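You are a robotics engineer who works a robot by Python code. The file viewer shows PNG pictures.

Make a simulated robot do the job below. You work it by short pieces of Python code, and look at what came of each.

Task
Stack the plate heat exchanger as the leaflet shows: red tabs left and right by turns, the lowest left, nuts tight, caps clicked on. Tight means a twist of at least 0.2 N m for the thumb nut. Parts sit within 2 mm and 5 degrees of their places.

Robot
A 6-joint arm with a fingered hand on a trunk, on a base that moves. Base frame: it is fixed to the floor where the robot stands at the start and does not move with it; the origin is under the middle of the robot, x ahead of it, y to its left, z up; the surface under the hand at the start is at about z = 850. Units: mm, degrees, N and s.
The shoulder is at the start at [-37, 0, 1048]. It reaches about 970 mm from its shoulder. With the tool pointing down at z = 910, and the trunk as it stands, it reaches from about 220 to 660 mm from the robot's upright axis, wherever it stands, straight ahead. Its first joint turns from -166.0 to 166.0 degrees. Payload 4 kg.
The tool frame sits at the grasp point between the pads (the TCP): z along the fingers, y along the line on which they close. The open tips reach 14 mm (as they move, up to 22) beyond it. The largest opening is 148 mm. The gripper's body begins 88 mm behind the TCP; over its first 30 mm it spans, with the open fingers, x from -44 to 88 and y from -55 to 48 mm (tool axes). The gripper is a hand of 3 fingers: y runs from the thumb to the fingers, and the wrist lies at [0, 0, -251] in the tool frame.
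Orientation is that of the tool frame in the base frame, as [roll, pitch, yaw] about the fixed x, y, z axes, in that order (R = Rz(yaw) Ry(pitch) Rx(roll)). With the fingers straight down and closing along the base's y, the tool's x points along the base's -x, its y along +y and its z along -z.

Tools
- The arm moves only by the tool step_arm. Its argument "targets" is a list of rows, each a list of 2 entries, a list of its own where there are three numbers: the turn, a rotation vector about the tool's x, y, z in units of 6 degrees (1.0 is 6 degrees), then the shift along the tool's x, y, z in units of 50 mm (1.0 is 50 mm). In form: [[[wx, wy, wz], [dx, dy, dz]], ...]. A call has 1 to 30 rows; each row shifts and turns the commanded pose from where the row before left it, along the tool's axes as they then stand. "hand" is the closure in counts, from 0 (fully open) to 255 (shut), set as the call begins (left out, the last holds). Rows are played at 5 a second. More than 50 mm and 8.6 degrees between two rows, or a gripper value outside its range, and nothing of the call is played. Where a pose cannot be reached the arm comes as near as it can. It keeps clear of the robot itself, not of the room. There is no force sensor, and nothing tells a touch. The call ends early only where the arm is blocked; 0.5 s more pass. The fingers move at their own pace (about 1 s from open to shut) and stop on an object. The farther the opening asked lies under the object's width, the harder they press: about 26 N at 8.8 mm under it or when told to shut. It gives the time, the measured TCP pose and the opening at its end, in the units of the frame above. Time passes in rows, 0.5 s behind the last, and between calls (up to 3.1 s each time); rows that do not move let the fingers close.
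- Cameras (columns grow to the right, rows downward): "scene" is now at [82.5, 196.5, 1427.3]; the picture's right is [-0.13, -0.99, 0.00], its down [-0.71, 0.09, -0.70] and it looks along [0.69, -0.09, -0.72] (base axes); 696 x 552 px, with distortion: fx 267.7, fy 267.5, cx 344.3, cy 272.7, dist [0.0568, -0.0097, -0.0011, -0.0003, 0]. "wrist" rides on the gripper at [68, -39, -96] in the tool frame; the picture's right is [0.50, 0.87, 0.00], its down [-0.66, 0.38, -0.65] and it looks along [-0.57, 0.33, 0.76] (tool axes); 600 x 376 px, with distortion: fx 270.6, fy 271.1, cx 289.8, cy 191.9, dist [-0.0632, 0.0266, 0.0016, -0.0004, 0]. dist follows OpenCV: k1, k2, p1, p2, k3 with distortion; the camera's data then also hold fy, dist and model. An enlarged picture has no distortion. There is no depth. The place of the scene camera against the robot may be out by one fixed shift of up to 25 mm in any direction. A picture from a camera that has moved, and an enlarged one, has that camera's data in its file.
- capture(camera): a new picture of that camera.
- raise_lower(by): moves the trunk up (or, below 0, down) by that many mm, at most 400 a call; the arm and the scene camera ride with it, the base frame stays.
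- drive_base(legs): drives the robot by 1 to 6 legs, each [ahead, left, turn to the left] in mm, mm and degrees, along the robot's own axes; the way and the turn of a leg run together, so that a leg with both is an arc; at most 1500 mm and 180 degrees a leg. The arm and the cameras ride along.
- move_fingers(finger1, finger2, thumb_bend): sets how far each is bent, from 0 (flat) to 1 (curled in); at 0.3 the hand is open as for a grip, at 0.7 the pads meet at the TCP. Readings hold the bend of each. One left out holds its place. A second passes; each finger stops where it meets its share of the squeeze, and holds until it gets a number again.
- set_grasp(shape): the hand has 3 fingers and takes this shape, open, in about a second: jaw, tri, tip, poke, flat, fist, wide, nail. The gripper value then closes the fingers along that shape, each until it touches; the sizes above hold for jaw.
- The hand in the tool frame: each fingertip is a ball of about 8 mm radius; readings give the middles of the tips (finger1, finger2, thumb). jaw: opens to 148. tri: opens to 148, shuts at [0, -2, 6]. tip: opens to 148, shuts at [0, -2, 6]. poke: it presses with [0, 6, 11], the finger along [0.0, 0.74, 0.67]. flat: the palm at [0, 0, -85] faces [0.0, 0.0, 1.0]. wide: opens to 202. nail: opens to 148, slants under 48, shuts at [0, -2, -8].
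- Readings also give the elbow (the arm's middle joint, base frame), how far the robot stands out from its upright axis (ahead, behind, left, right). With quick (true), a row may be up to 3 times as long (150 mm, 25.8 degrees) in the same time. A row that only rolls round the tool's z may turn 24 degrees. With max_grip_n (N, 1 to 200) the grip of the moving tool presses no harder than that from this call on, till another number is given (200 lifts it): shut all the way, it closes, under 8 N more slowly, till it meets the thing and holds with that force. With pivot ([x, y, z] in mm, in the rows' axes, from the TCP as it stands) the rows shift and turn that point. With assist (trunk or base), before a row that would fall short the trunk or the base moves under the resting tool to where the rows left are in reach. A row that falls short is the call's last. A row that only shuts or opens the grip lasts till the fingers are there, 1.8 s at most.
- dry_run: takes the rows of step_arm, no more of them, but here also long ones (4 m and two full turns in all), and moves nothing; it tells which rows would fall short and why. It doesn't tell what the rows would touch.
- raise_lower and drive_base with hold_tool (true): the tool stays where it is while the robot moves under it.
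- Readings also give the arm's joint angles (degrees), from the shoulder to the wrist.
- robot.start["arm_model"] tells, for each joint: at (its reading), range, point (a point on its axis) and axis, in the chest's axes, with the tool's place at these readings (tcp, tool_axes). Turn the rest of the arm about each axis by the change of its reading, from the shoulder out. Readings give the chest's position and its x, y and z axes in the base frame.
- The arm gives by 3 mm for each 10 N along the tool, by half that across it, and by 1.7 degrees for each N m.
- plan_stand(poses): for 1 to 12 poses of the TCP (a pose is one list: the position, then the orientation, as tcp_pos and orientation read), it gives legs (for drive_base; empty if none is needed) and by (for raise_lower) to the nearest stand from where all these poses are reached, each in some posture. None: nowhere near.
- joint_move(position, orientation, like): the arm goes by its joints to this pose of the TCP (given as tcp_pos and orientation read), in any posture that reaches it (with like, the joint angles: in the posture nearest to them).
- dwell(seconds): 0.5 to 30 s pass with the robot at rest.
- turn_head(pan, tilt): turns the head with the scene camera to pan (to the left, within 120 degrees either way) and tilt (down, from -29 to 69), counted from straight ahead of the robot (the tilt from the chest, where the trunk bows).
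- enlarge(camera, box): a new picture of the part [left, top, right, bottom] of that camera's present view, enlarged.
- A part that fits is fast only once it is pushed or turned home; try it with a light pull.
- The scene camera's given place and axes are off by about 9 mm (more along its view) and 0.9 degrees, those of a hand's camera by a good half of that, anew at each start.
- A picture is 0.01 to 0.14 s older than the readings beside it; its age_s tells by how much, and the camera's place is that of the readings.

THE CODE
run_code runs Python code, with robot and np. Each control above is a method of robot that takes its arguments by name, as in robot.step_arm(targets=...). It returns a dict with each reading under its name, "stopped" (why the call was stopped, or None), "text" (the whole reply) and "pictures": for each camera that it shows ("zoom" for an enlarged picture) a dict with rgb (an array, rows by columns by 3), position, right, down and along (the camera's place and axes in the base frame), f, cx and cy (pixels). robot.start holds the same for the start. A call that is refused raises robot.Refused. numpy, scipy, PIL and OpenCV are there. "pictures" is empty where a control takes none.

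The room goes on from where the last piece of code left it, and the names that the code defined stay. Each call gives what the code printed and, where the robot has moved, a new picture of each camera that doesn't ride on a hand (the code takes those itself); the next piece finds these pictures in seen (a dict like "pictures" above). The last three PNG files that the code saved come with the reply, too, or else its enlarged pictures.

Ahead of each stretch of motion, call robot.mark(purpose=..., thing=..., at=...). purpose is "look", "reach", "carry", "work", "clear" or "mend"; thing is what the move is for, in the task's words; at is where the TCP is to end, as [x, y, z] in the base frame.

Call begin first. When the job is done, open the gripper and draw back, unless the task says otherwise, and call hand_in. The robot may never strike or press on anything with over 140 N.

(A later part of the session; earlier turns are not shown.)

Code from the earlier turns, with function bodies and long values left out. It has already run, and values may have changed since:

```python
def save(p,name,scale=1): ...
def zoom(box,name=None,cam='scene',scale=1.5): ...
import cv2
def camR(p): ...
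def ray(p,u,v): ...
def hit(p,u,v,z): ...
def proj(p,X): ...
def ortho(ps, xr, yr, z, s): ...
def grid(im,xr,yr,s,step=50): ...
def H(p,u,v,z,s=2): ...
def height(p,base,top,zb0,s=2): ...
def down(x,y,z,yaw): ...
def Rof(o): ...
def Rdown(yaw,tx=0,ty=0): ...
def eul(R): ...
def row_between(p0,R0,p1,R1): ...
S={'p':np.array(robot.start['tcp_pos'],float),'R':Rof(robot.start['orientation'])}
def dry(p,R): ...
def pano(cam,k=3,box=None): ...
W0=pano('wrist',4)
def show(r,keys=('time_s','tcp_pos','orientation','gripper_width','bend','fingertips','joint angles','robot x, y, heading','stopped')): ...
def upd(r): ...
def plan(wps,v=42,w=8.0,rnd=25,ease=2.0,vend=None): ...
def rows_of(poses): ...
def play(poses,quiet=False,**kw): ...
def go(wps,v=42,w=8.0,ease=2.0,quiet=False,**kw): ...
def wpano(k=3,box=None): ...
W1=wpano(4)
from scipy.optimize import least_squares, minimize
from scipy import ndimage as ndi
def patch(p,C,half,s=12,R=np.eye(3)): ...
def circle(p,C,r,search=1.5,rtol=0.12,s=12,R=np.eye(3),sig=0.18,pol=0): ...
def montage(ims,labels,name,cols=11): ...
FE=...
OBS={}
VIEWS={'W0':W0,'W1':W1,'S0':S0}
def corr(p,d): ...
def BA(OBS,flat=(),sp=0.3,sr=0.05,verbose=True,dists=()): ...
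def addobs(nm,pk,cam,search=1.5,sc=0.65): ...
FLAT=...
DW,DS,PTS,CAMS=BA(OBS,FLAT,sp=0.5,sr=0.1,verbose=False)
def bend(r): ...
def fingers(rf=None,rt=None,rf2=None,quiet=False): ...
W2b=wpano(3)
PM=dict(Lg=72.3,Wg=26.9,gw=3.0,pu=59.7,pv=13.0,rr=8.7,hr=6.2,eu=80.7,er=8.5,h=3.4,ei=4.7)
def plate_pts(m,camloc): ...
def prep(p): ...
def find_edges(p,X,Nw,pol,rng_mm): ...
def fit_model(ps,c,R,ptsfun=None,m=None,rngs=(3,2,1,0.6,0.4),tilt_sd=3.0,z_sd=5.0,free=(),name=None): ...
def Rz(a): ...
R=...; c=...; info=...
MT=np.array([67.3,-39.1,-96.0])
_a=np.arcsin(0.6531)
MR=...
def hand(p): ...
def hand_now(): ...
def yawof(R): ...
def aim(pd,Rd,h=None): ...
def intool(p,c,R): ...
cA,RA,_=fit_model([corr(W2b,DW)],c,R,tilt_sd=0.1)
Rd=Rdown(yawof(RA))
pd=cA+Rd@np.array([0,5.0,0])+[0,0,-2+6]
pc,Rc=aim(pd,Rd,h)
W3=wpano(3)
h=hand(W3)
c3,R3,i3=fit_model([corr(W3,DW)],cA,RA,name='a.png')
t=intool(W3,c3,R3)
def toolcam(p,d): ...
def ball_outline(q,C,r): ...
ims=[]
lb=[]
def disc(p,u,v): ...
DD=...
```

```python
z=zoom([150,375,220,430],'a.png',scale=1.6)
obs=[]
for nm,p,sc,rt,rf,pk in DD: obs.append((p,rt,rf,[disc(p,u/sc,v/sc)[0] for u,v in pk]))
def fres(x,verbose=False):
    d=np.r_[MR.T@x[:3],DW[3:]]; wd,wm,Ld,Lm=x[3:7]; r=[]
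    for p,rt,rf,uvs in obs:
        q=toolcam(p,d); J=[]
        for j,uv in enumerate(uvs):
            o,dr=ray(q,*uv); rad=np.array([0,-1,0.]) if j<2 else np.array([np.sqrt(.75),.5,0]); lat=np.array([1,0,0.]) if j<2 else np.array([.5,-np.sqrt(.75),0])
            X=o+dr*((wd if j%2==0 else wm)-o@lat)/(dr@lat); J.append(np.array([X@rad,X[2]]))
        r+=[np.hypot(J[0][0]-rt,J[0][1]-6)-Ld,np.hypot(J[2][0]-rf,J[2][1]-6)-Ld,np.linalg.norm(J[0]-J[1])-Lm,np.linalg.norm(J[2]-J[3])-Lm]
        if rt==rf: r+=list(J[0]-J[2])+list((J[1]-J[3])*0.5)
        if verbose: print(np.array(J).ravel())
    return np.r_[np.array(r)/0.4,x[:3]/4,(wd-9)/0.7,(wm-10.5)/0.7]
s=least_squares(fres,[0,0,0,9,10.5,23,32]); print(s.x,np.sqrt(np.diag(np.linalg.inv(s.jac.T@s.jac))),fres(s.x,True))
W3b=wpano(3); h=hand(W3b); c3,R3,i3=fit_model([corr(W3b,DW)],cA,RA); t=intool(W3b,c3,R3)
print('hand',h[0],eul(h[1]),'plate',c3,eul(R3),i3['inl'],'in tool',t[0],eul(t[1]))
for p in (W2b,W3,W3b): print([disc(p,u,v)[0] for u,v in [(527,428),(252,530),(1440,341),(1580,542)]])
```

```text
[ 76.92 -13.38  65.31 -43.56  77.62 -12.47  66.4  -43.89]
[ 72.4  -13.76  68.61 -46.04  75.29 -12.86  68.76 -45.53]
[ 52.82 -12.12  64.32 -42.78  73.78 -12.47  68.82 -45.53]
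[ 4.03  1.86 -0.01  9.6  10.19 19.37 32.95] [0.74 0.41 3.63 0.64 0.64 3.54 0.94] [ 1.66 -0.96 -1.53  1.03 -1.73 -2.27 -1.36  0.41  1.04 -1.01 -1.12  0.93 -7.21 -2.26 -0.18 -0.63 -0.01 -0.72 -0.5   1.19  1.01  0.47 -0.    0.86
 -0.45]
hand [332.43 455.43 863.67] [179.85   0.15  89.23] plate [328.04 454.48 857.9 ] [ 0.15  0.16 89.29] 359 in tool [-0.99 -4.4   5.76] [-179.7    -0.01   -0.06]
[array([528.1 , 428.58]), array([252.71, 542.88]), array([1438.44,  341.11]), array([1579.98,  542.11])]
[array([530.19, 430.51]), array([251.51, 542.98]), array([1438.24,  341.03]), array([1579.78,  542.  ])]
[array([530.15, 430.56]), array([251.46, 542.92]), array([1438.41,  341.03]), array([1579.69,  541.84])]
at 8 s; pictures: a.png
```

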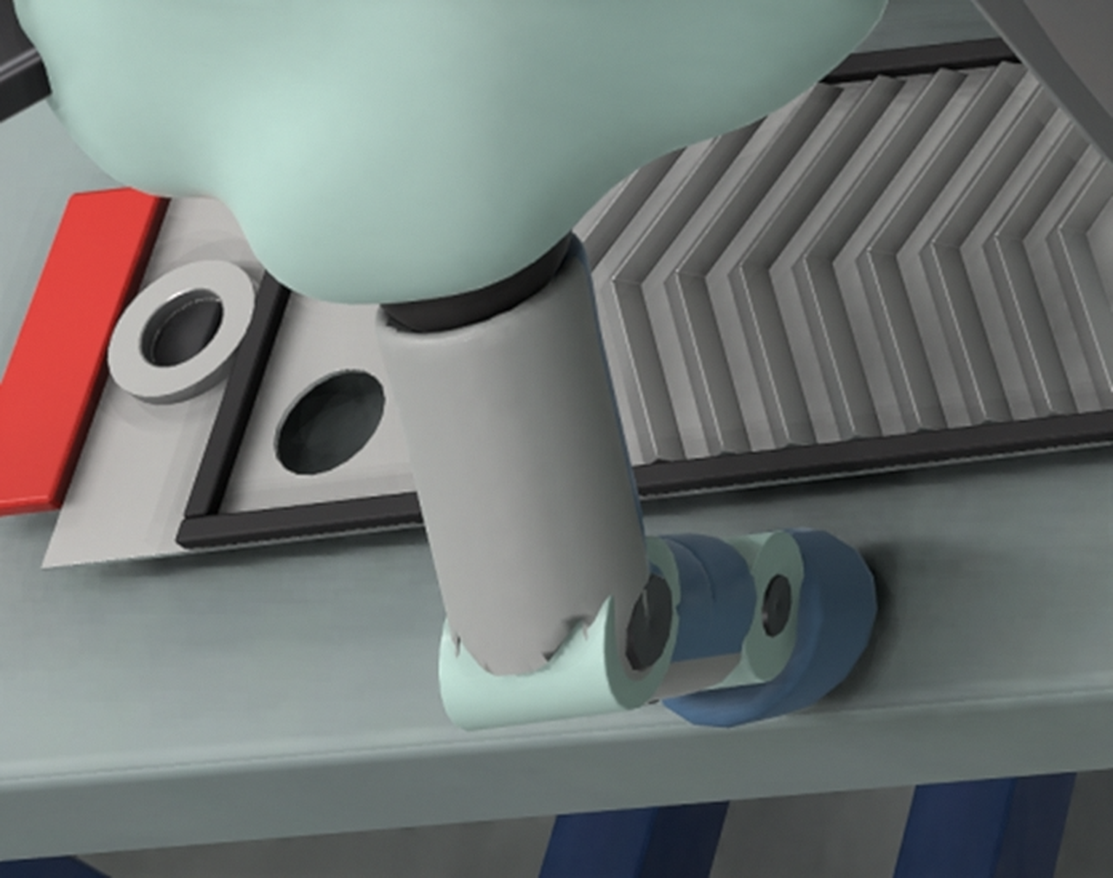

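```python
r=fingers(58,35); print(r['text'])
W4=wpano(3); h=hand(W4); c4,R4,i4=fit_model([corr(W4,DW)],c3,R3,name='a.png'); t=intool(W4,c4,R4)
print('hand',h[0],eul(h[1]),'plate',c4,eul(R4),i4['inl'],'in tool',t[0],eul(t[1]))
```

```text
time_s: 8.9 | tcp_pos: [331.8, 455.1, 865.5] | orientation: [179.6, 0.0, 89.2] | gripper_width: 68.6 | bend: [0.42, 0.42, 0.56] | fingertips: [[51.4, 31.1, 7.2], [-52.0, 31.5, 6.8], [-0.2, -34.9, 6.1]] | joint angles: [-52.5, 37.2, 0.0, 83.2, -10.6, 53.5, 59.1] | robot x, y, heading: [-1.9, 1.9, 0.2] | stopped: None
   radii [60.08 60.8  34.9 ]
time_s: 8.9
tcp_pos: [331.8, 455.1, 865.5]
orientation: [179.6, 0.0, 89.2]
gripper_width: 68.6
shape: fingers
bend: [0.42, 0.42, 0.56]
fingertips: [[51.4, 31.1, 7.2], [-52.0, 31.5, 6.8], [-0.2, -34.9, 6.1]]
joint angles: [-52.5, 37.2, 0.0, 83.2, -10.6, 53.5, 59.1]
elbow: [164.0, 203.3, 1293.9]
trunk travel left (down, up): [-199.0, 117.0]
robot x, y, heading: [-1.9, 1.9, 0.2]
stands out: [386.0, 309.0, 550.0, 260.0]
chest position: [-65.8, 0.0, 1053.2]
chest axes: [[0.9839, 0.0, -0.1789], [0.0, 1.0, 0.0002], [0.1789, -0.0001, 0.9839]]
head pan, tilt: [-7.3, 45.7]
hand [332.78 455.05 864.6 ] [179.65   0.05  89.31] plate [330.46 454.1  857.92] [ 0.19  0.12 89.72] 347 in tool [-0.97 -2.35  6.67] [-179.46   -0.07   -0.41]
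at 9 s; pictures: scene, a.png
```

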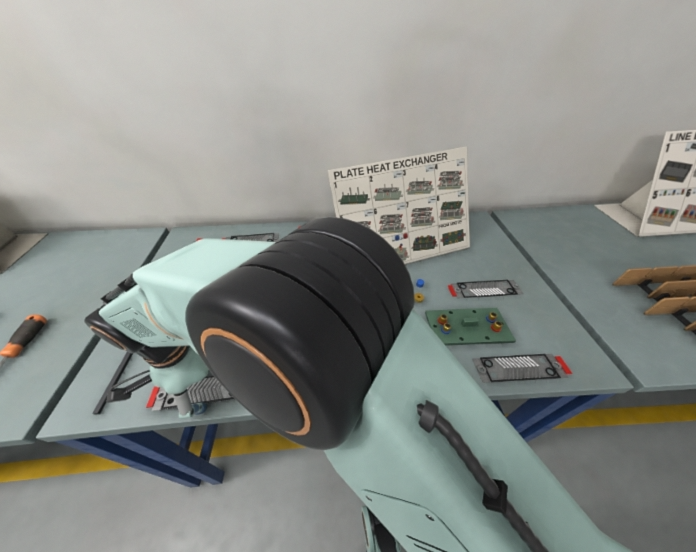

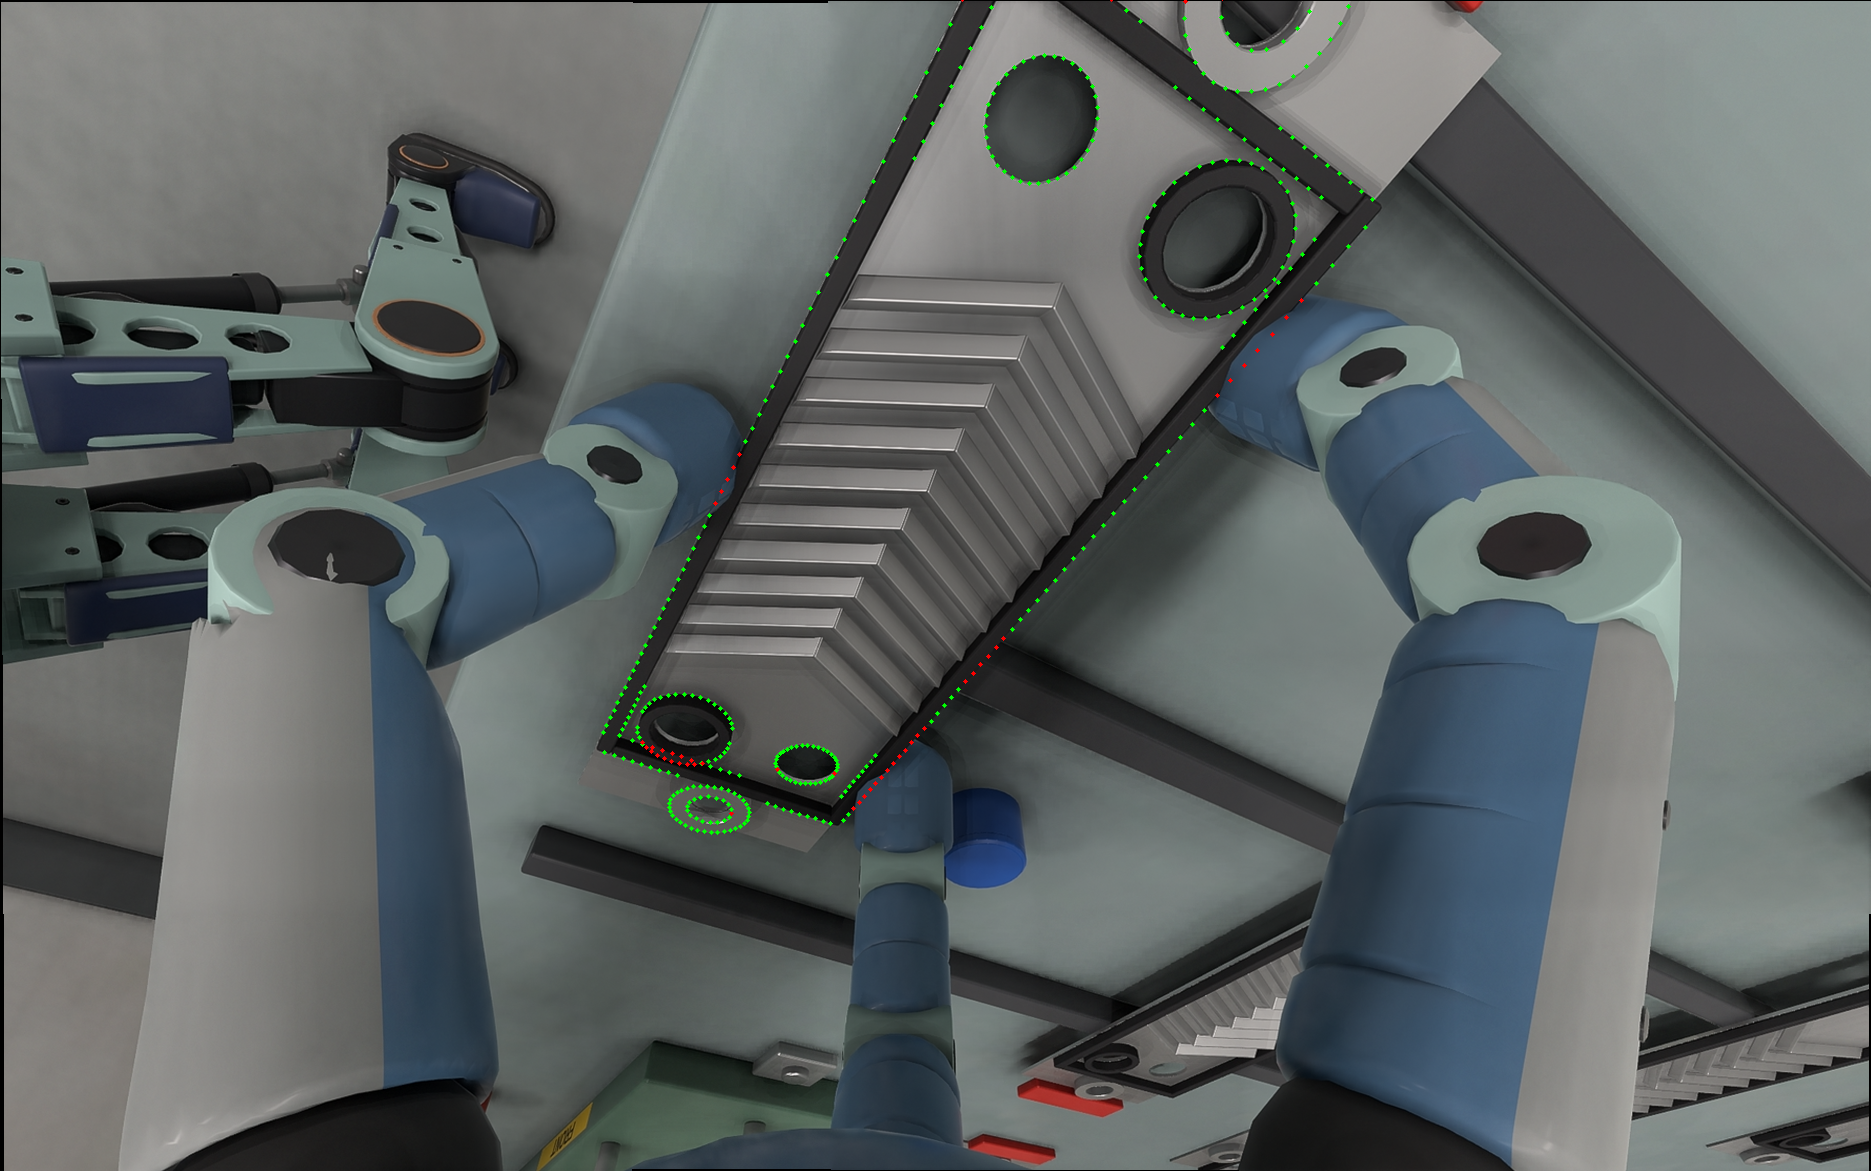

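```python
BC=(PTS['pinL']+PTS['pinR'])/2; BYAW=87.07; ZP=BC[2]
def hand_for(c,R,t):
    Rh=R@t[1].T; return c-Rh@t[0],Rh
robot.mark(purpose='carry',thing='first plate (tab left)',at=[411,115,872])
pd,Rd=hand_for(np.r_[BC[:2],940],Rz(BYAW),t); pd=pd+[0,0,1.2]
p0=S['p'].copy(); R0=S['R']
r=go([(p0+[0,0,16],R0,8),(p0+[5,-20,70],R0,30),((385,260,965),Rd),((pd[0],pd[1]+25,960),Rd),(pd,Rd,20)])
W5=wpano(4); VIEWS['W5']=W5; h=hand(W5); c5,R5,i5=fit_model([corr(W5,DW)],h[0]+h[1]@t[0],h[1]@t[1],name='a.png'); t5=intool(W5,c5,R5)
print('hand',h[0],eul(h[1]),'plate',c5,eul(R5),i5['inl'],'in tool',t5[0],eul(t5[1]))
z=zoom([300,270,430,373],'b.png',scale=2)
```

```text
time_s: 12.4 | tcp_pos: [411.1, 116.7, 948.7] | orientation: [179.6, -0.1, 86.9] | gripper_width: 68.5 | bend: [0.42, 0.42, 0.56] | fingertips: [[51.1, 31.2, 7.1], [-50.9, 30.8, 7.8], [-0.2, -34.9, 6.1]] | joint angles: [-15.7, 10.6, 0.0, 108.1, -3.6, 51.0, 20.7] | robot x, y, heading: [-1.9, 1.9, 0.2] | stopped: None
   err [-0.07  1.09  0.81] [ 0.14  0.03 -0.24]
hand [410.26 116.43 948.31] [179.6   -0.14  86.96] plate [407.72 115.67 941.15] [-1.27  0.12 87.32] 316 in tool [-0.91 -2.54  7.13] [179.13  -0.27  -0.36]
at 12 s; pictures: scene, b.png
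```

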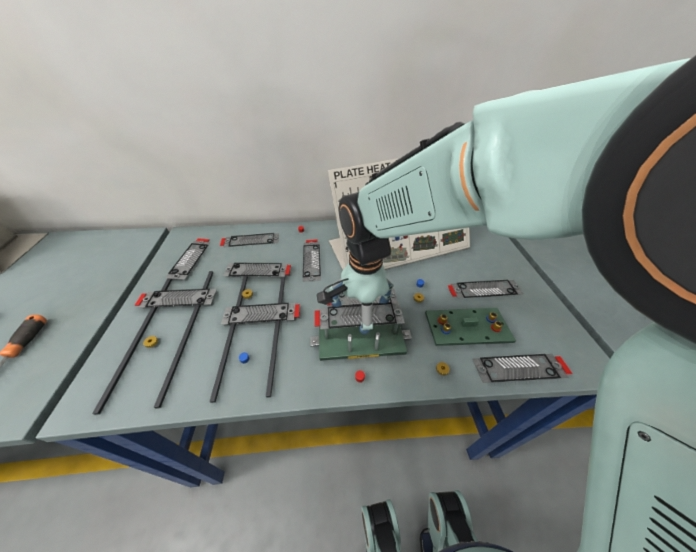

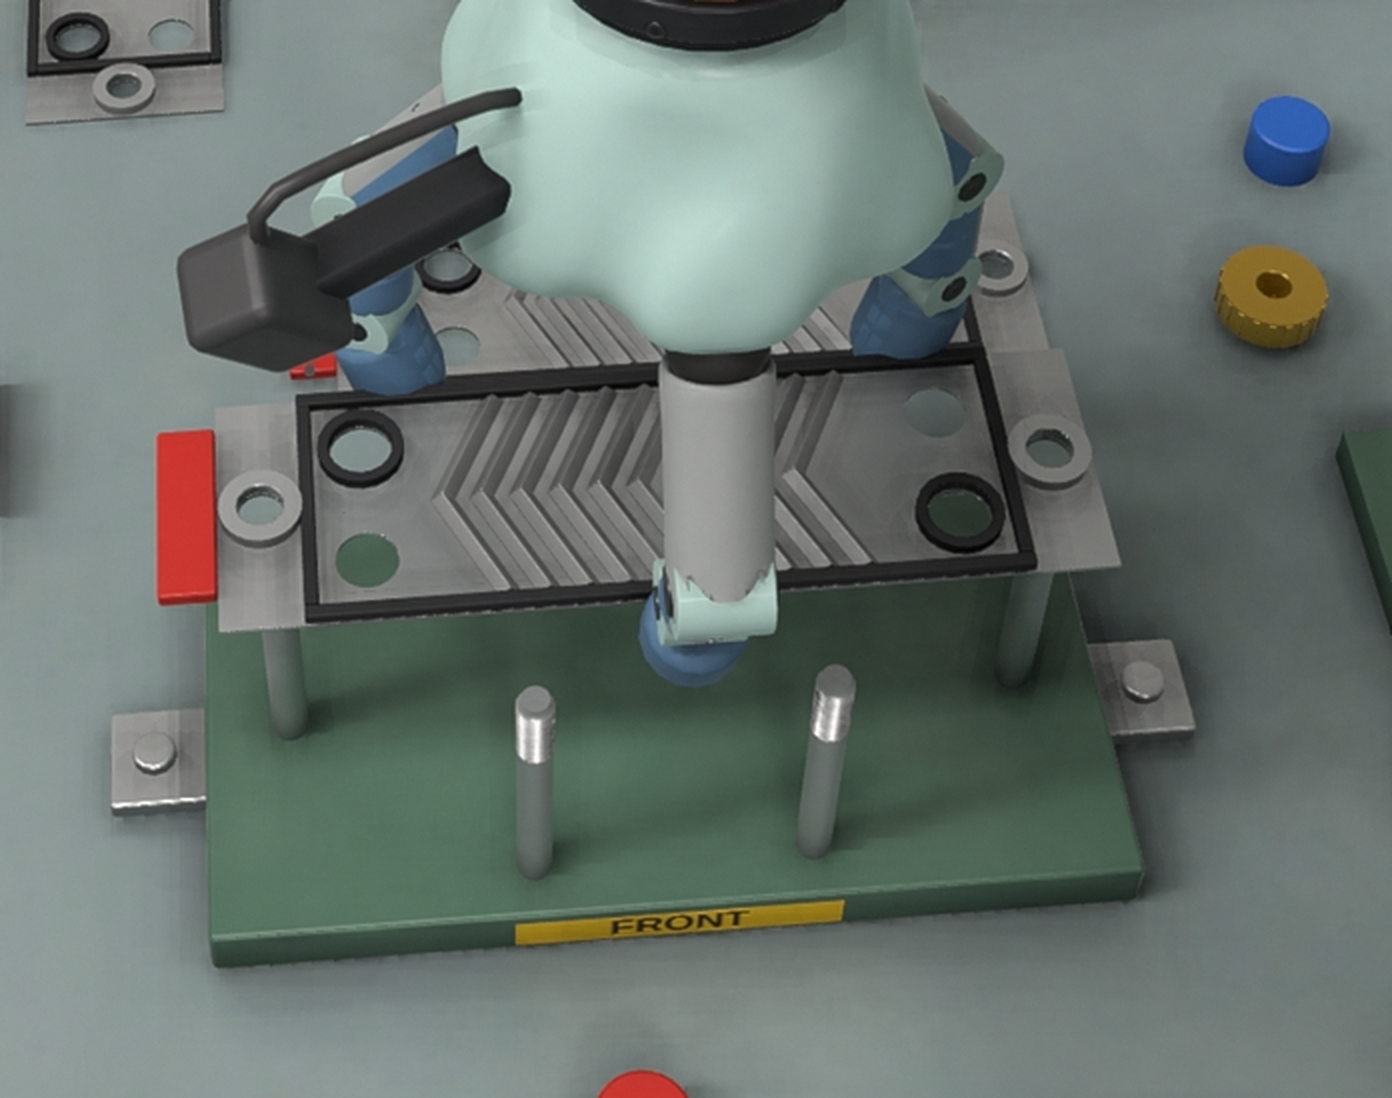

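View /workdir/runs/start0/a.png

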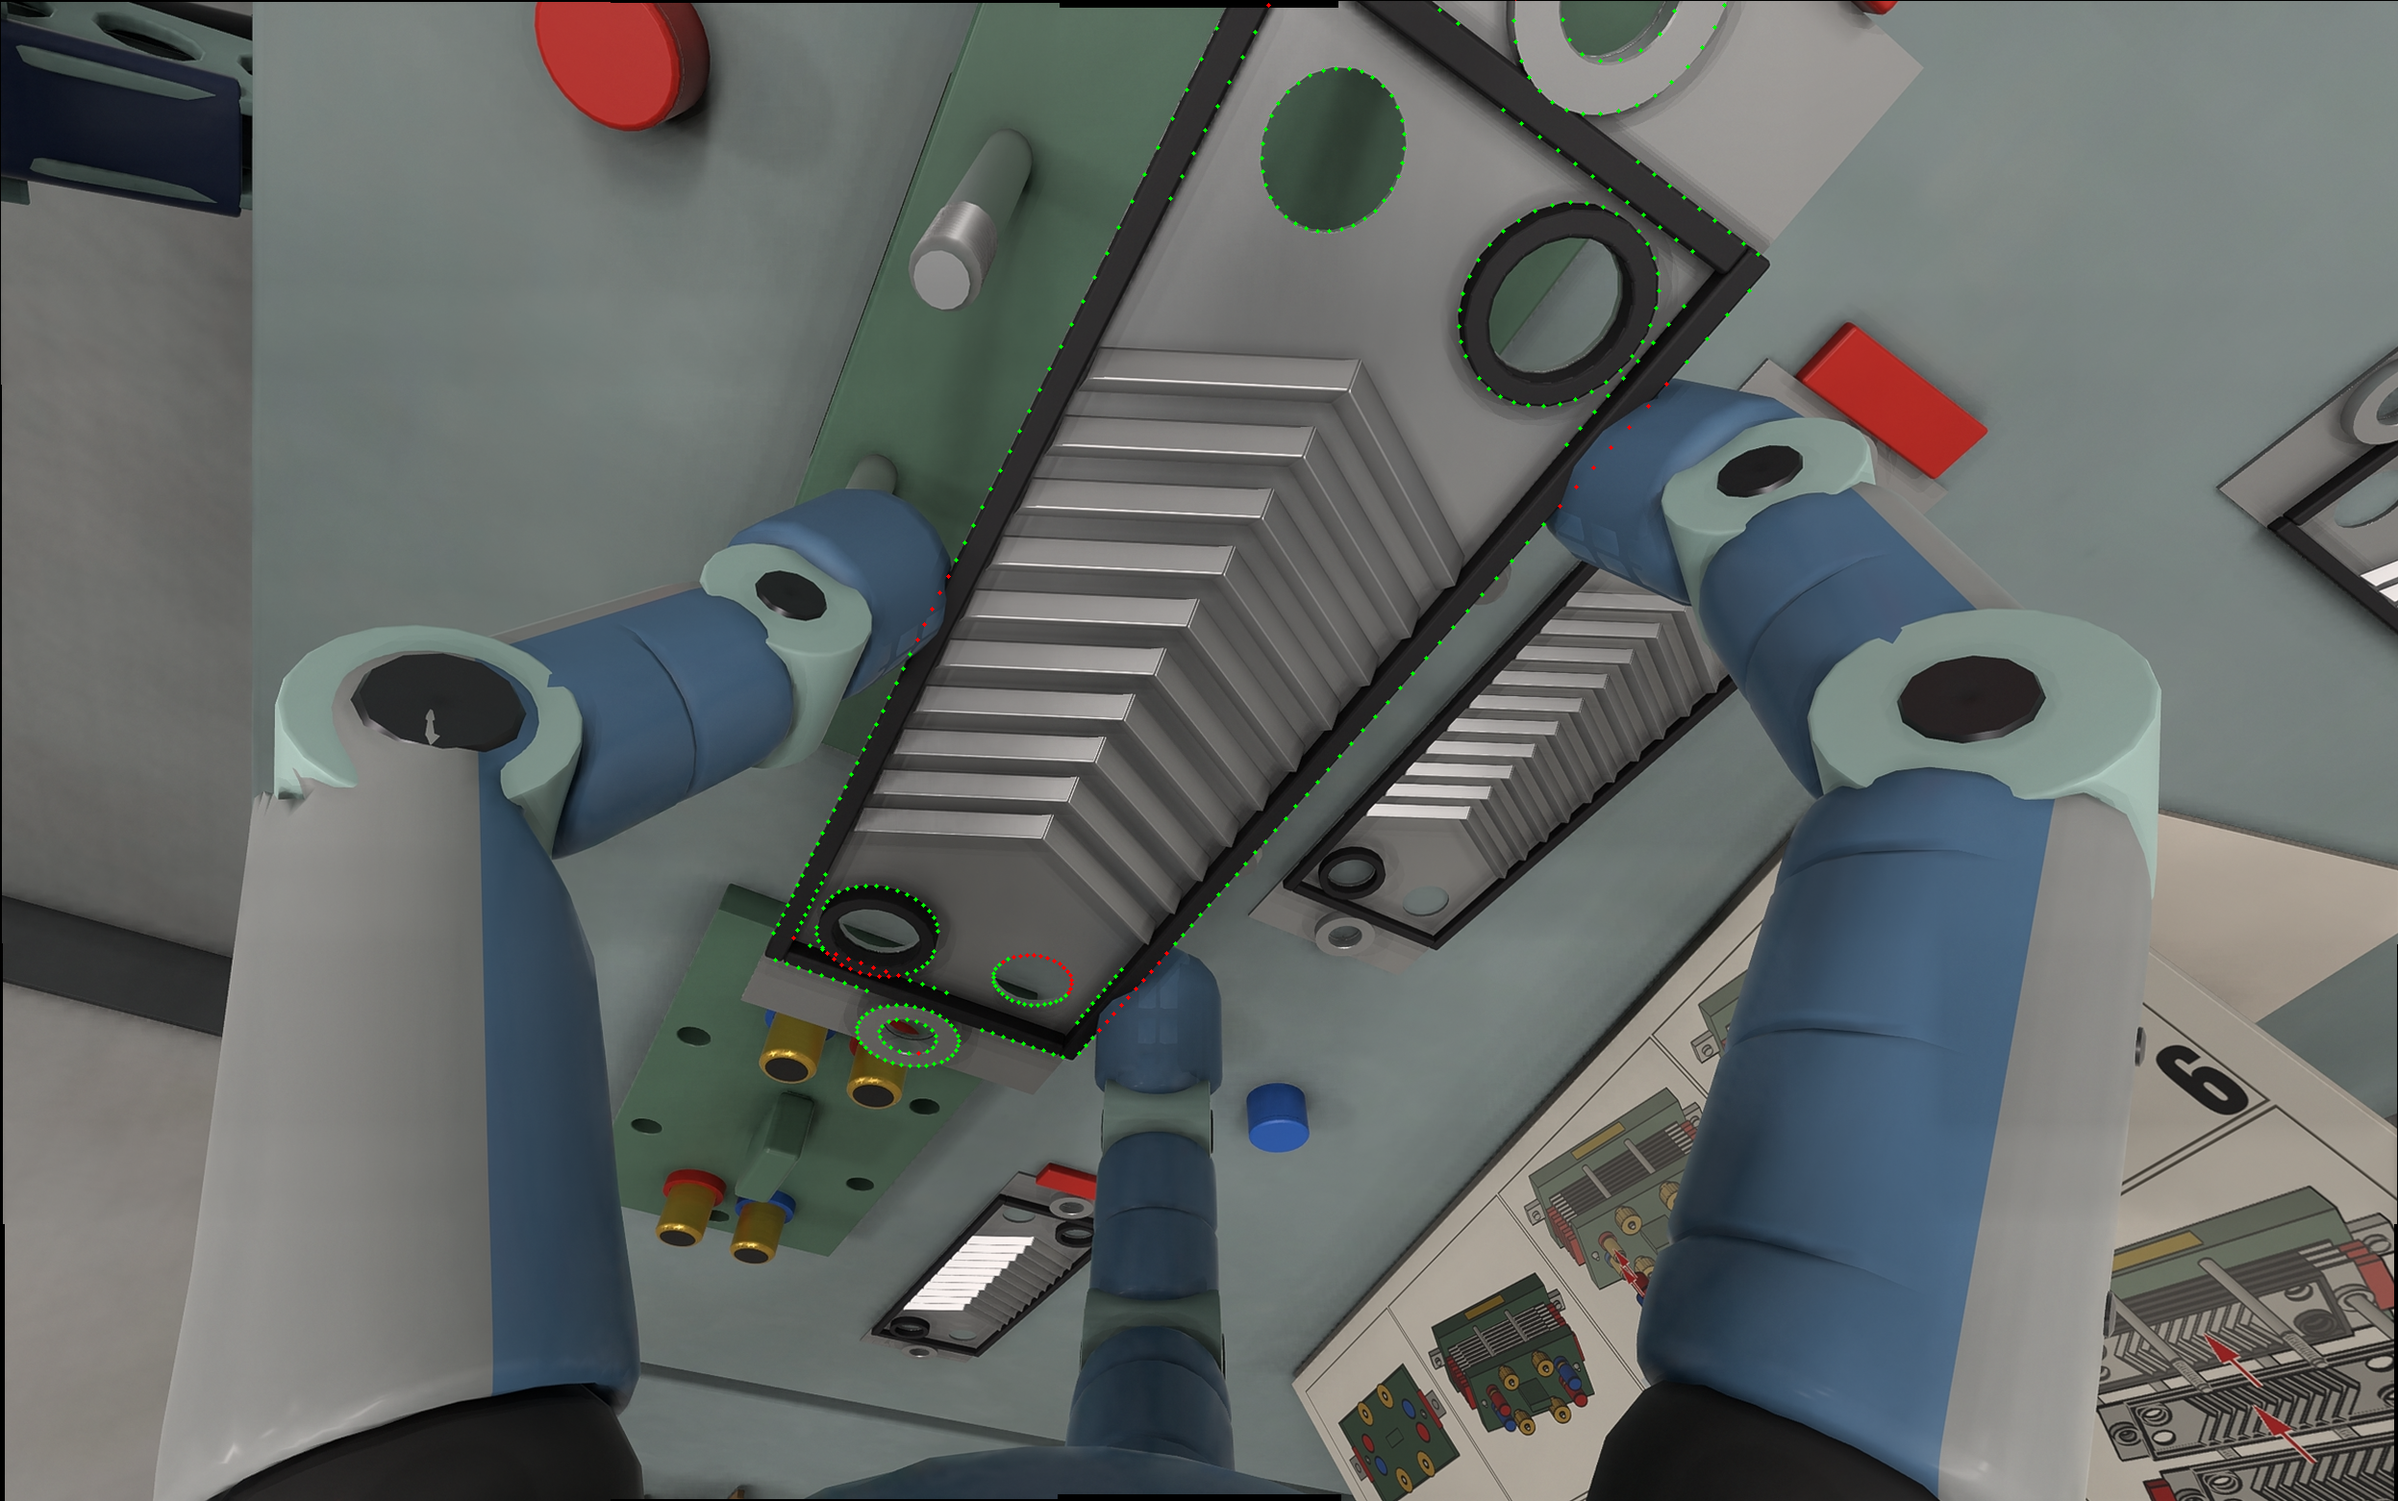

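```python
RAD={k:FE[k][1] for k in FE}
for k in RAD:
    if k[:2]=='st': RAD[k]=2.97
    if k[:2]=='nz': RAD[k]=5.85
    if k[:3]=='nut': RAD[k]=4.35
    if k[:3]=='lug': RAD[k]=4.4
def localize(p,keys,search=1.8,sp=0.8,sr=0.15,name=None,store=None,verbose=True):
    uvs={};ims=[];lb=[]; h,w=p['rgb'].shape[:2]
    for k in keys:
        u,v=proj(p,PTS[k])
        if not(5<u<w-5 and 5<v<h-5): continue
        uv,X,rr,vis,sc=circle(p,PTS[k],RAD[k],search=search,rtol=0.0); uvs[k]=uv; ims.append(vis); lb.append(k)
    ks=list(uvs); X=np.array([PTS[k] for k in ks]); U=np.array([uvs[k] for k in ks])
    def res(d): return np.r_[((proj(corr(p,d),X)-U)/0.7).ravel(),d[:3]/sp,d[3:]/sr]
    s=least_squares(res,np.zeros(6),loss='cauchy',f_scale=2); e=np.linalg.norm(proj(corr(p,s.x),X)-U,axis=1)
    if verbose: print('  loc',s.x,{k:round(float(a),1) for k,a in zip(ks,e)})
    if name: montage(ims,lb,name)
    if store:
        for k,a in zip(ks,e):
            if a<3: OBS[(store,k)]=uvs[k]
    return corr(p,s.x)
C5=localize(corr(W5,DW),['stNL','capR1','nzLF','nzLN','nzRF','nzRN','capB1','e1R','e2L'],name='b.png',store='W5')
S5=pano('scene',6,[300,270,520,390]); VIEWS['S5']=S5
CS5=localize(corr(S5,DS),['stNL','stNR','lugL','lugR','capR1','nzLF','nzLN','nzRF','nzRN','capB1','nut1','nut2'],name='c.png',store='S5')
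def rel(c,R):
    Rb=Rz(BYAW); d=Rb.T@(c-BC); e=eul(Rb.T@R); return f'along {d[0]:.2f} across {d[1]:.2f} over pins {d[2]:.2f} angles {e}'
for ps in ([C5],[CS5],[C5,CS5]):
    c,R,i=fit_model(ps,c5,R5); print(c,rel(c,R),i['inl'],i['n'],i['med'])
```

```text
loc [ 1.68  0.24  0.39 -0.06  0.21 -0.09] {'stNL': 16.7, 'capR1': 43.6, 'nzLF': 1.6, 'nzLN': 0.9, 'nzRF': 0.1, 'nzRN': 0.2, 'capB1': 0.5, 'e1R': 10.3, 'e2L': 0.3}
  loc [-0.08 -0.01 -0.05  0.   -0.   -0.  ] {'stNL': 0.0, 'stNR': 0.0, 'lugL': 0.1, 'lugR': 1.0, 'capR1': 0.3, 'nzLF': 0.1, 'nzLN': 0.1, 'nzRF': 0.1, 'nzRN': 0.1, 'capB1': 0.1, 'nut1': 0.0, 'nut2': 0.1}
[409.89 116.13 941.09] along 1.40 across -0.98 over pins 27.38 angles [-1.39  0.13  0.45] 316 368 0.34
[410.87 116.1  941.64] along 1.43 across -1.97 over pins 27.93 angles [-1.17  0.07  0.25] 390 395 0.18
[409.84 116.19 942.22] along 1.47 across -0.93 over pins 28.50 angles [ 1.02 -0.3   0.58] 485 703 0.64
at 12 s; pictures: b.png, c.png
```

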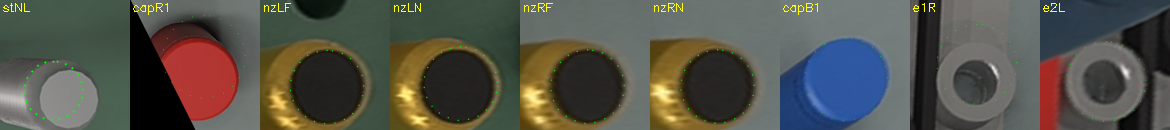

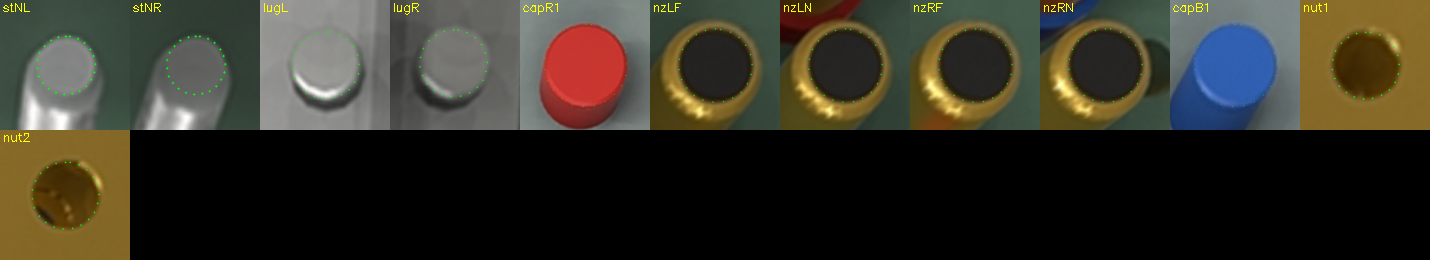

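```python
for k in [k for k in OBS if k[0]=='W5']: del OBS[k]
C5=localize(corr(W5,DW),['stNL','capR1','nzLF','nzLN','nzRF','nzRN','capB1','e1R','e2L'],search=4,sp=3,sr=0.3,name='b.png')
C5=localize(C5,['stNL','nzLF','nzLN','nzRF','nzRN','capB1','e1R','e2L'],search=1,sp=3,sr=0.3,store='W5')
DW1,DS1,PTS1,CAMS1=BA(OBS,FLAT,sp=0.7,sr=0.12)
print(MR@DW1[:3])
```

```text
loc [3.32 1.17 0.43 0.04 0.01 0.05] {'stNL': 0.3, 'capR1': 0.6, 'nzLF': 0.2, 'nzLN': 0.2, 'nzRF': 0.3, 'nzRN': 0.2, 'capB1': 0.3, 'e1R': 0.4, 'e2L': 0.2}
  loc [-0.07 -0.22  0.28 -0.05  0.   -0.02] {'stNL': 0.0, 'nzLF': 0.1, 'nzLN': 0.0, 'nzRF': 0.0, 'nzRN': 0.0, 'capB1': 0.2, 'e1R': 0.1, 'e2L': 0.0}
wrist [ 4.72 -0.32 -0.83  0.26 -0.79  0.22] +- [1.16 2.64 2.98 0.07 0.12 0.14]
scene [ 2.98 10.66 -2.56  0.21 -0.24  0.66] +- [1.78 2.86 3.15 0.1  0.15 0.14]
{'S0': array([ 0.04,  0.01,  0.05, -0.  , -0.  ,  0.01]), 'S5': array([-0.03,  0.03, -0.06,  0.01, -0.  ,  0.  ]), 'W0': array([ 0.27, -0.13,  0.25,  0.1 ,  0.  ,  0.14]), 'W1': array([-0.64,  0.22, -0.22, -0.05, -0.01, -0.24]), 'W2': array([-0.13, -0.23, -0.2 , -0.02, -0.03,  0.04]), 'W5': array([ 0.62,  0.13,  0.14, -0.02,  0.  ,  0.02])}
rms 0.15127447330311553 [(('W0', 'lugR'), array([0. , 0.7])), (('S5', 'lugR'), array([0.5, 0.3])), (('S0', 'lugR'), array([ 0.4, -0.1])), (('S0', 'pinR'), array([-0.2,  0.4]))]
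capB1 [556.14 -80.87 859.6 ]; capB2 [393.1  386.97 859.61]; capR1 [314.35 135.27 859.6 ]; e1L [537.36 167.02 849.91]; e1R [527.87   5.82 849.89]; e2L [ 520.48 -175.8   849.91]; e3F [785.01 217.98 849.9 ]; e3N [623.84 225.52 849.9 ]; e4L [516.55 444.16 858.92]; e4R [506.28 283.16 858.92]; e5L [ 297.43 -129.59  849.9 ]; e6L [836.95 498.63 849.91]; eAR [328.59 375.57 858.92]; hAL [318.47 516.24 855.49]; hAR [341.99 396.22 855.42]; lugL [415.23 228.3  851.96]; lugR [401.73   4.85 852.89]; nut1 [503.58 -58.38 859.71]; nut2 [306.6  -44.55 859.7 ]; nzLF [423.15 -90.68 875.85]; nzLN [397.32 -88.49 875.85]; nzRF [ 413.05 -209.99  875.86]; nzRN [ 387.2  -207.8   875.85]; pinL [412.85 197.37 913.65]; pinR [403.35  36.34 913.51]; rAR [316.08 396.65 858.72]; stFL [447.75 144.35 925.86]; stFR [444.31  84.6  925.86]; stNL [372.15 148.77 925.87]; stNR [368.66  89.06 925.87]; 
[ 3.04  3.7  -0.42]
at 12 s; pictures: b.png
```

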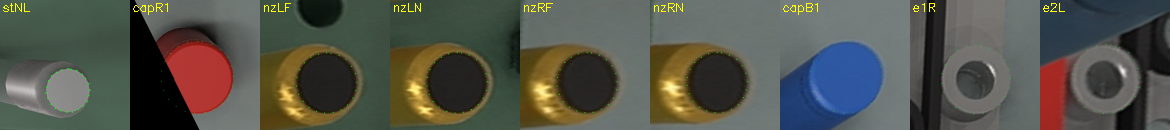

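```python
DW,DS,PTS,CAMS=DW1,DS1,PTS1,CAMS1
st=np.array([PTS[k] for k in('stFL','stFR','stNL','stNR')]); print(st.mean(0),(PTS['pinL']+PTS['pinR'])/2)
d=st[0]+st[2]-st[1]-st[3]; d2=st[0]+st[1]-st[2]-st[3]; d3=PTS['pinL']-PTS['pinR']; print(np.degrees([np.arctan2(d[1],d[0]),np.arctan2(d2[1],d2[0])+np.pi/2,np.arctan2(d3[1],d3[0])]),np.linalg.norm(d)/2,np.linalg.norm(d2)/2,np.linalg.norm(d3))
BC=np.r_[st.mean(0)[:2],913.6]; BYAW=86.67
for ps in ([CAMS['W5']],[CAMS['S5']]):
    c,R,i=fit_model(ps,c5+[3,3,0],R5); print(c,rel(c,R),i['inl'],i['n'],i['med'])
c,R,i=fit_model([CAMS['W5'],CAMS['S5']],c,R,rngs=(1.5,1,0.6,0.4),free=('Lg','Wg','gw','pu','pv','rr','hr','er','h','ei','eu')); print(c,rel(c,R),i)
```

```text
[408.22 116.7  925.86] [408.1  116.85 913.58]
[86.68 86.64 86.63] 59.82966952164014 75.75141426006913 161.3167812341191
[410.43 118.11 941.08] along 1.55 across -2.12 over pins 27.48 angles [-1.3   0.12  0.21] 316 368 0.34
[410.13 118.19 941.58] along 1.60 across -1.82 over pins 27.98 angles [-1.18  0.07  0.21] 388 394 0.2
[410.44 118.12 941.04] along 1.55 across -2.14 over pins 27.44 angles [-1.29  0.11  0.22] {'n': 762, 'inl': 732, 'med': 0.26, 'm': {'Lg': np.float64(72.66648479509601), 'Wg': np.float64(26.829500144320562), 'gw': np.float64(2.885720535428071), 'pu': np.float64(59.778914283484134), 'pv': np.float64(12.989450216123892), 'rr': np.float64(8.92029035490041), 'hr': np.float64(6.389306901654837), 'eu': np.float64(80.77503750234403), 'er': np.float64(8.51591639293496), 'h': np.float64(2.586358804947524), 'ei': np.float64(4.77605878624055)}}
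at 12 s; pictures: none, as the robot has not moved
```

```python
PM.update({k:float(v) for k,v in i['m'].items()})
def move_obj(c,R,cd,Rd):
    """commanded pose which takes the held thing from (c,R) to (cd,Rd)"""
    D=Rd@R.T; return np.asarray(cd)+D@(S['p']-c),D@S['R']
LOCK=['stNL','nzLF','nzLN','nzRF','nzRN','capB1']
def measure_held(cg,Rg,name=None,keys=None,scene=True,search=2.5):
    W=wpano(3); C=localize(corr(W,DW),keys or LOCK,search=search,sp=1.5,sr=0.2)
    c,R,i=fit_model([C],cg,Rg,name=name); print('  wrist:',rel(c,R),i['inl'],i['n'])
    if scene:
        cs=corr(robot.capture(camera='scene')['pictures']['scene'],DS); uv=proj(cs,np.array([c+R@[a,b,z_] for a in(-125,125) for b in(-45,45) for z_ in(0,850-c[2])]))
        Sp=pano('scene',6,[*uv.min(0),*uv.max(0)]); CS=localize(corr(Sp,DS),['stNL','stNR','lugL','lugR','capR1'],search=2,sp=1,sr=0.1,verbose=False)
        c2,R2,i2=fit_model([CS],c,R,rngs=(1.5,1,0.6,0.4),z_sd=0.05,tilt_sd=0.1); print('  scene:',rel(c2,R2),i2['inl'],i2['n']); S['CS']=CS
    S['W']=W; S['C']=C
    return c,R
pc,Rc=move_obj(c,R,np.r_[BC[:2],919.5],Rz(BYAW)); p0=S['p'].copy()
r=go([(np.r_[pc[:2],p0[2]-8],Rc,8),(pc,Rc,8)],ease=1.5)
c,R=measure_held(np.r_[BC[:2],919.5],Rz(BYAW),'a.png'); save(S['CS'],'b.png',1.5)
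```

```text
time_s: 13.7 | tcp_pos: [407.5, 113.9, 926.4] | orientation: [-179.4, -0.1, 86.6] | gripper_width: 68.5 | bend: [0.42, 0.42, 0.56] | fingertips: [[51.1, 31.2, 7.1], [-50.9, 30.8, 7.8], [-0.2, -34.9, 6.1]] | joint angles: [-15.2, 12.7, 0.0, 109.1, -3.2, 48.8, 20.6] | robot x, y, heading: [-1.9, 1.9, 0.2] | stopped: None
   err [-1.59 -0.26  0.07] [-0.15 -0.08 -0.17]
  loc [-0.16 -0.19 -0.31  0.12  0.06  0.01] {'stNL': 0.0, 'nzLF': 0.2, 'nzLN': 0.1, 'nzRF': 0.2, 'nzRN': 0.1, 'capB1': 0.1}
  wrist: along -0.30 across -0.22 over pins 5.22 angles [-0.37  0.2  -0.26] 365 374
  scene: along -0.29 across -0.43 over pins 5.23 angles [-0.36  0.22 -0.35] 419 421
at 14 s; pictures: scene, a.png, b.png
```

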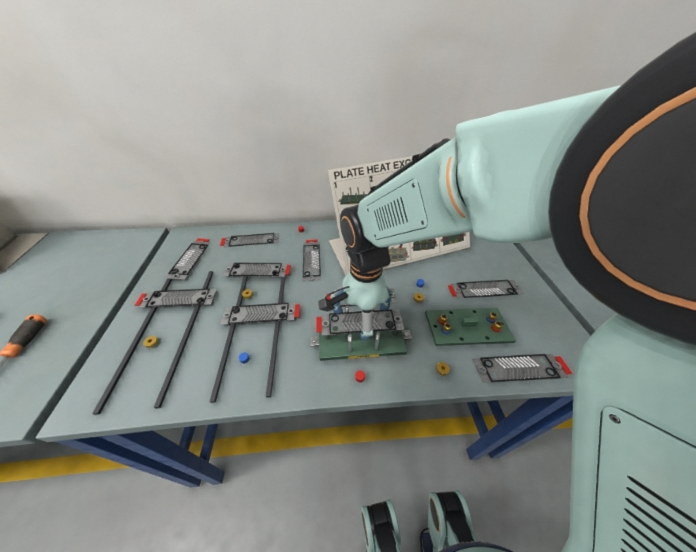

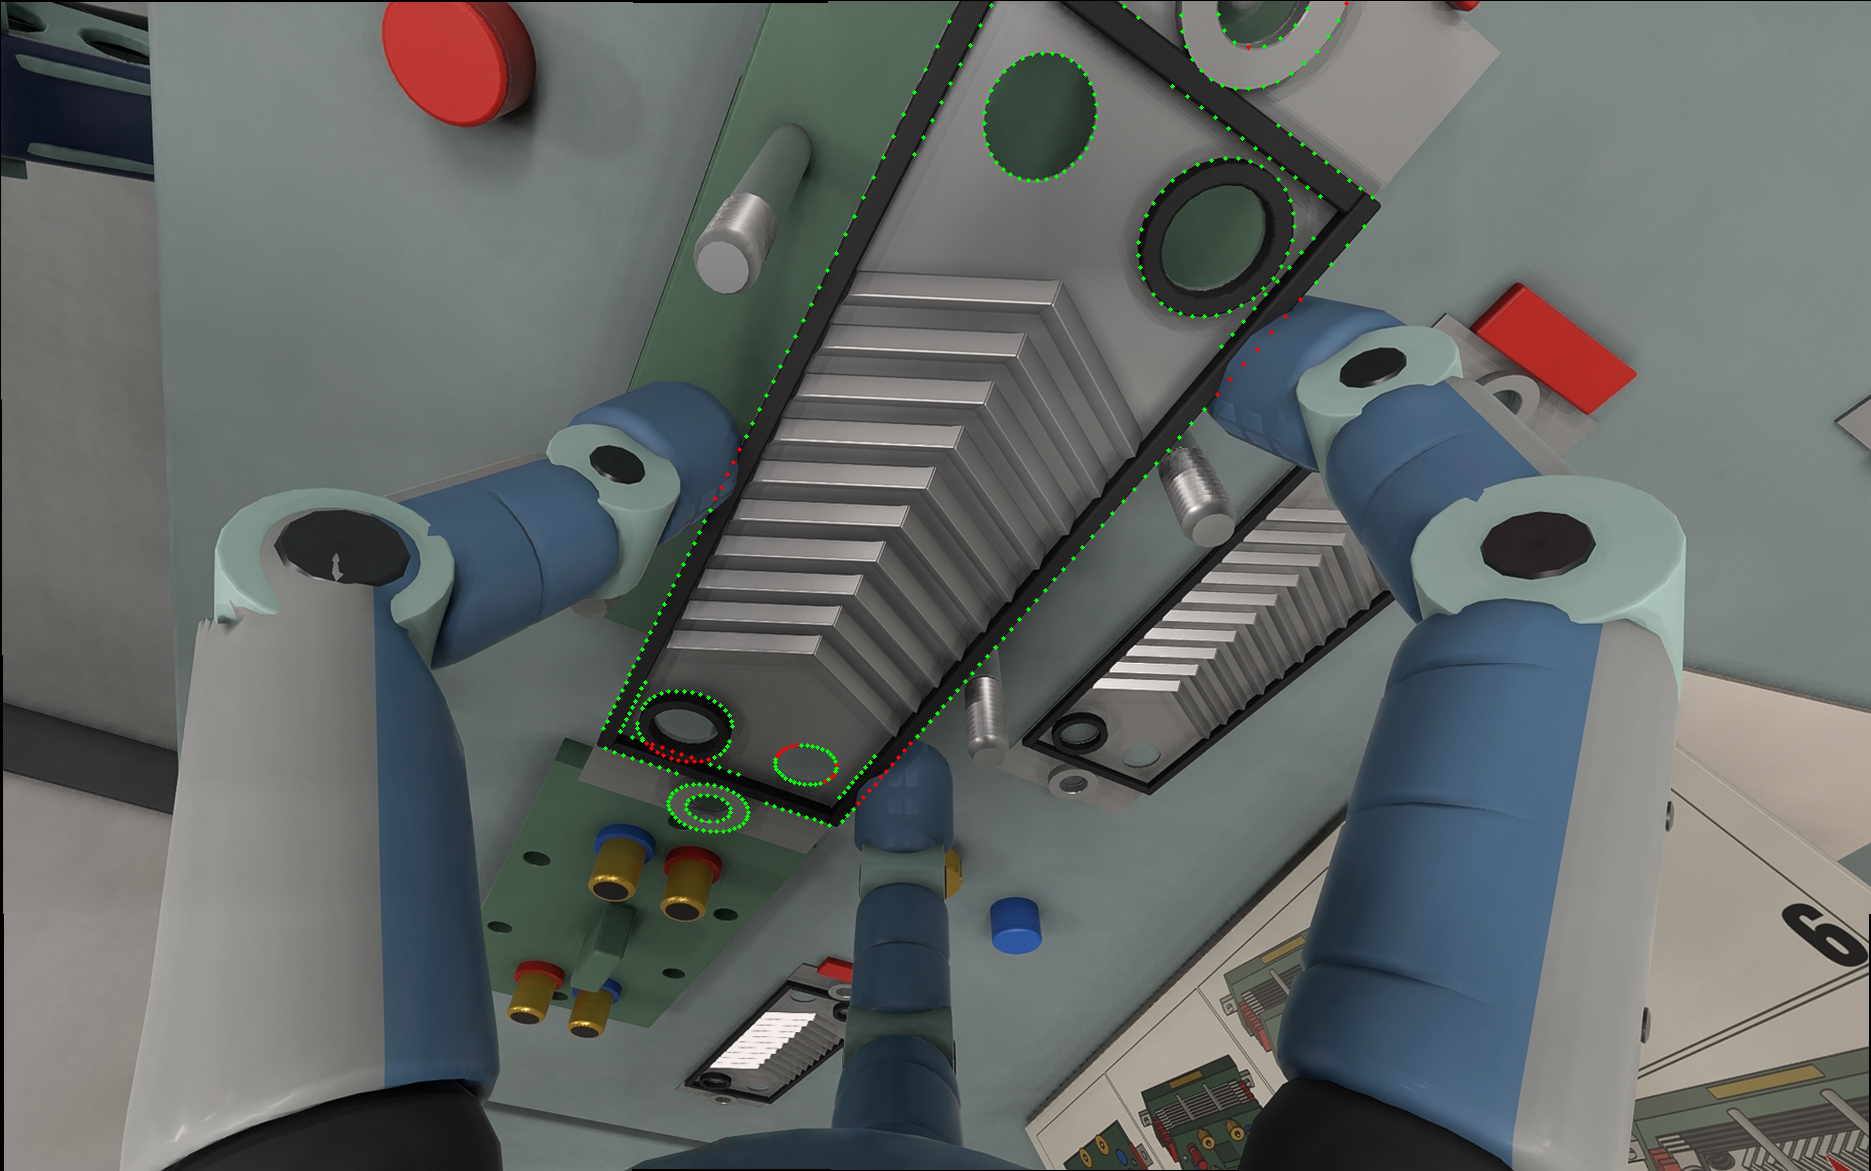

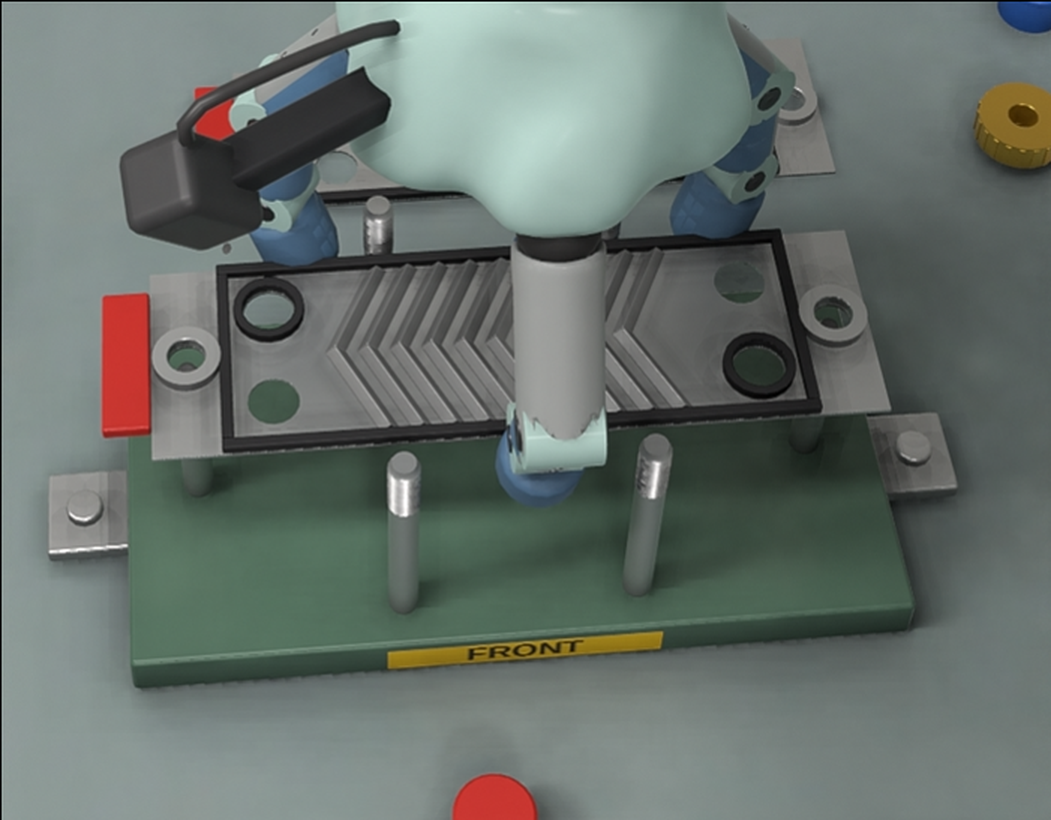

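```python
pc,Rc=move_obj(c,R,np.r_[BC[:2],875],Rz(BYAW)); p0=S['p'].copy()
r=go([(np.r_[pc[:2],p0[2]-3],Rc,4),(np.r_[pc[:2],p0[2]-12],Rc,5),(pc,Rc,10)],ease=1.2)
LOCK=['stNL','stFL','stFR','nzLF','nzLN','nzRF','nzRN','capB1']
c,R=measure_held(np.r_[BC[:2],875],Rz(BYAW),'a.png'); save(S['CS'],'b.png',1.5)
```

```text
time_s: 15.5 | tcp_pos: [407.6, 113.3, 882.4] | orientation: [-178.9, -0.1, 86.5] | gripper_width: 68.4 | bend: [0.42, 0.42, 0.56] | fingertips: [[51.1, 31.2, 7.1], [-50.9, 30.8, 7.8], [-0.2, -34.9, 6.1]] | joint angles: [-14.8, 17.1, 0.0, 110.9, -3.2, 43.0, 20.5] | robot x, y, heading: [-1.9, 1.9, 0.2] | stopped: None
   err [-1.35 -1.15 -0.09] [-0.02 -0.28  0.2 ]
  loc [ 0.74  0.73 -2.39  0.25  0.25  0.05] {'stNL': 24.4, 'stFL': 19.5, 'stFR': 3.3, 'nzLF': 0.3, 'nzLN': 1.1, 'nzRF': 0.3, 'nzRN': 0.2, 'capB1': 3.5}
  wrist: along 1.79 across 1.68 over pins -37.04 angles [-0.04  0.15  0.01] 332 349
  scene: along -0.64 across 1.16 over pins -37.05 angles [-0.03  0.13 -0.17] 354 382
at 15 s; pictures: scene, a.png, b.png
```

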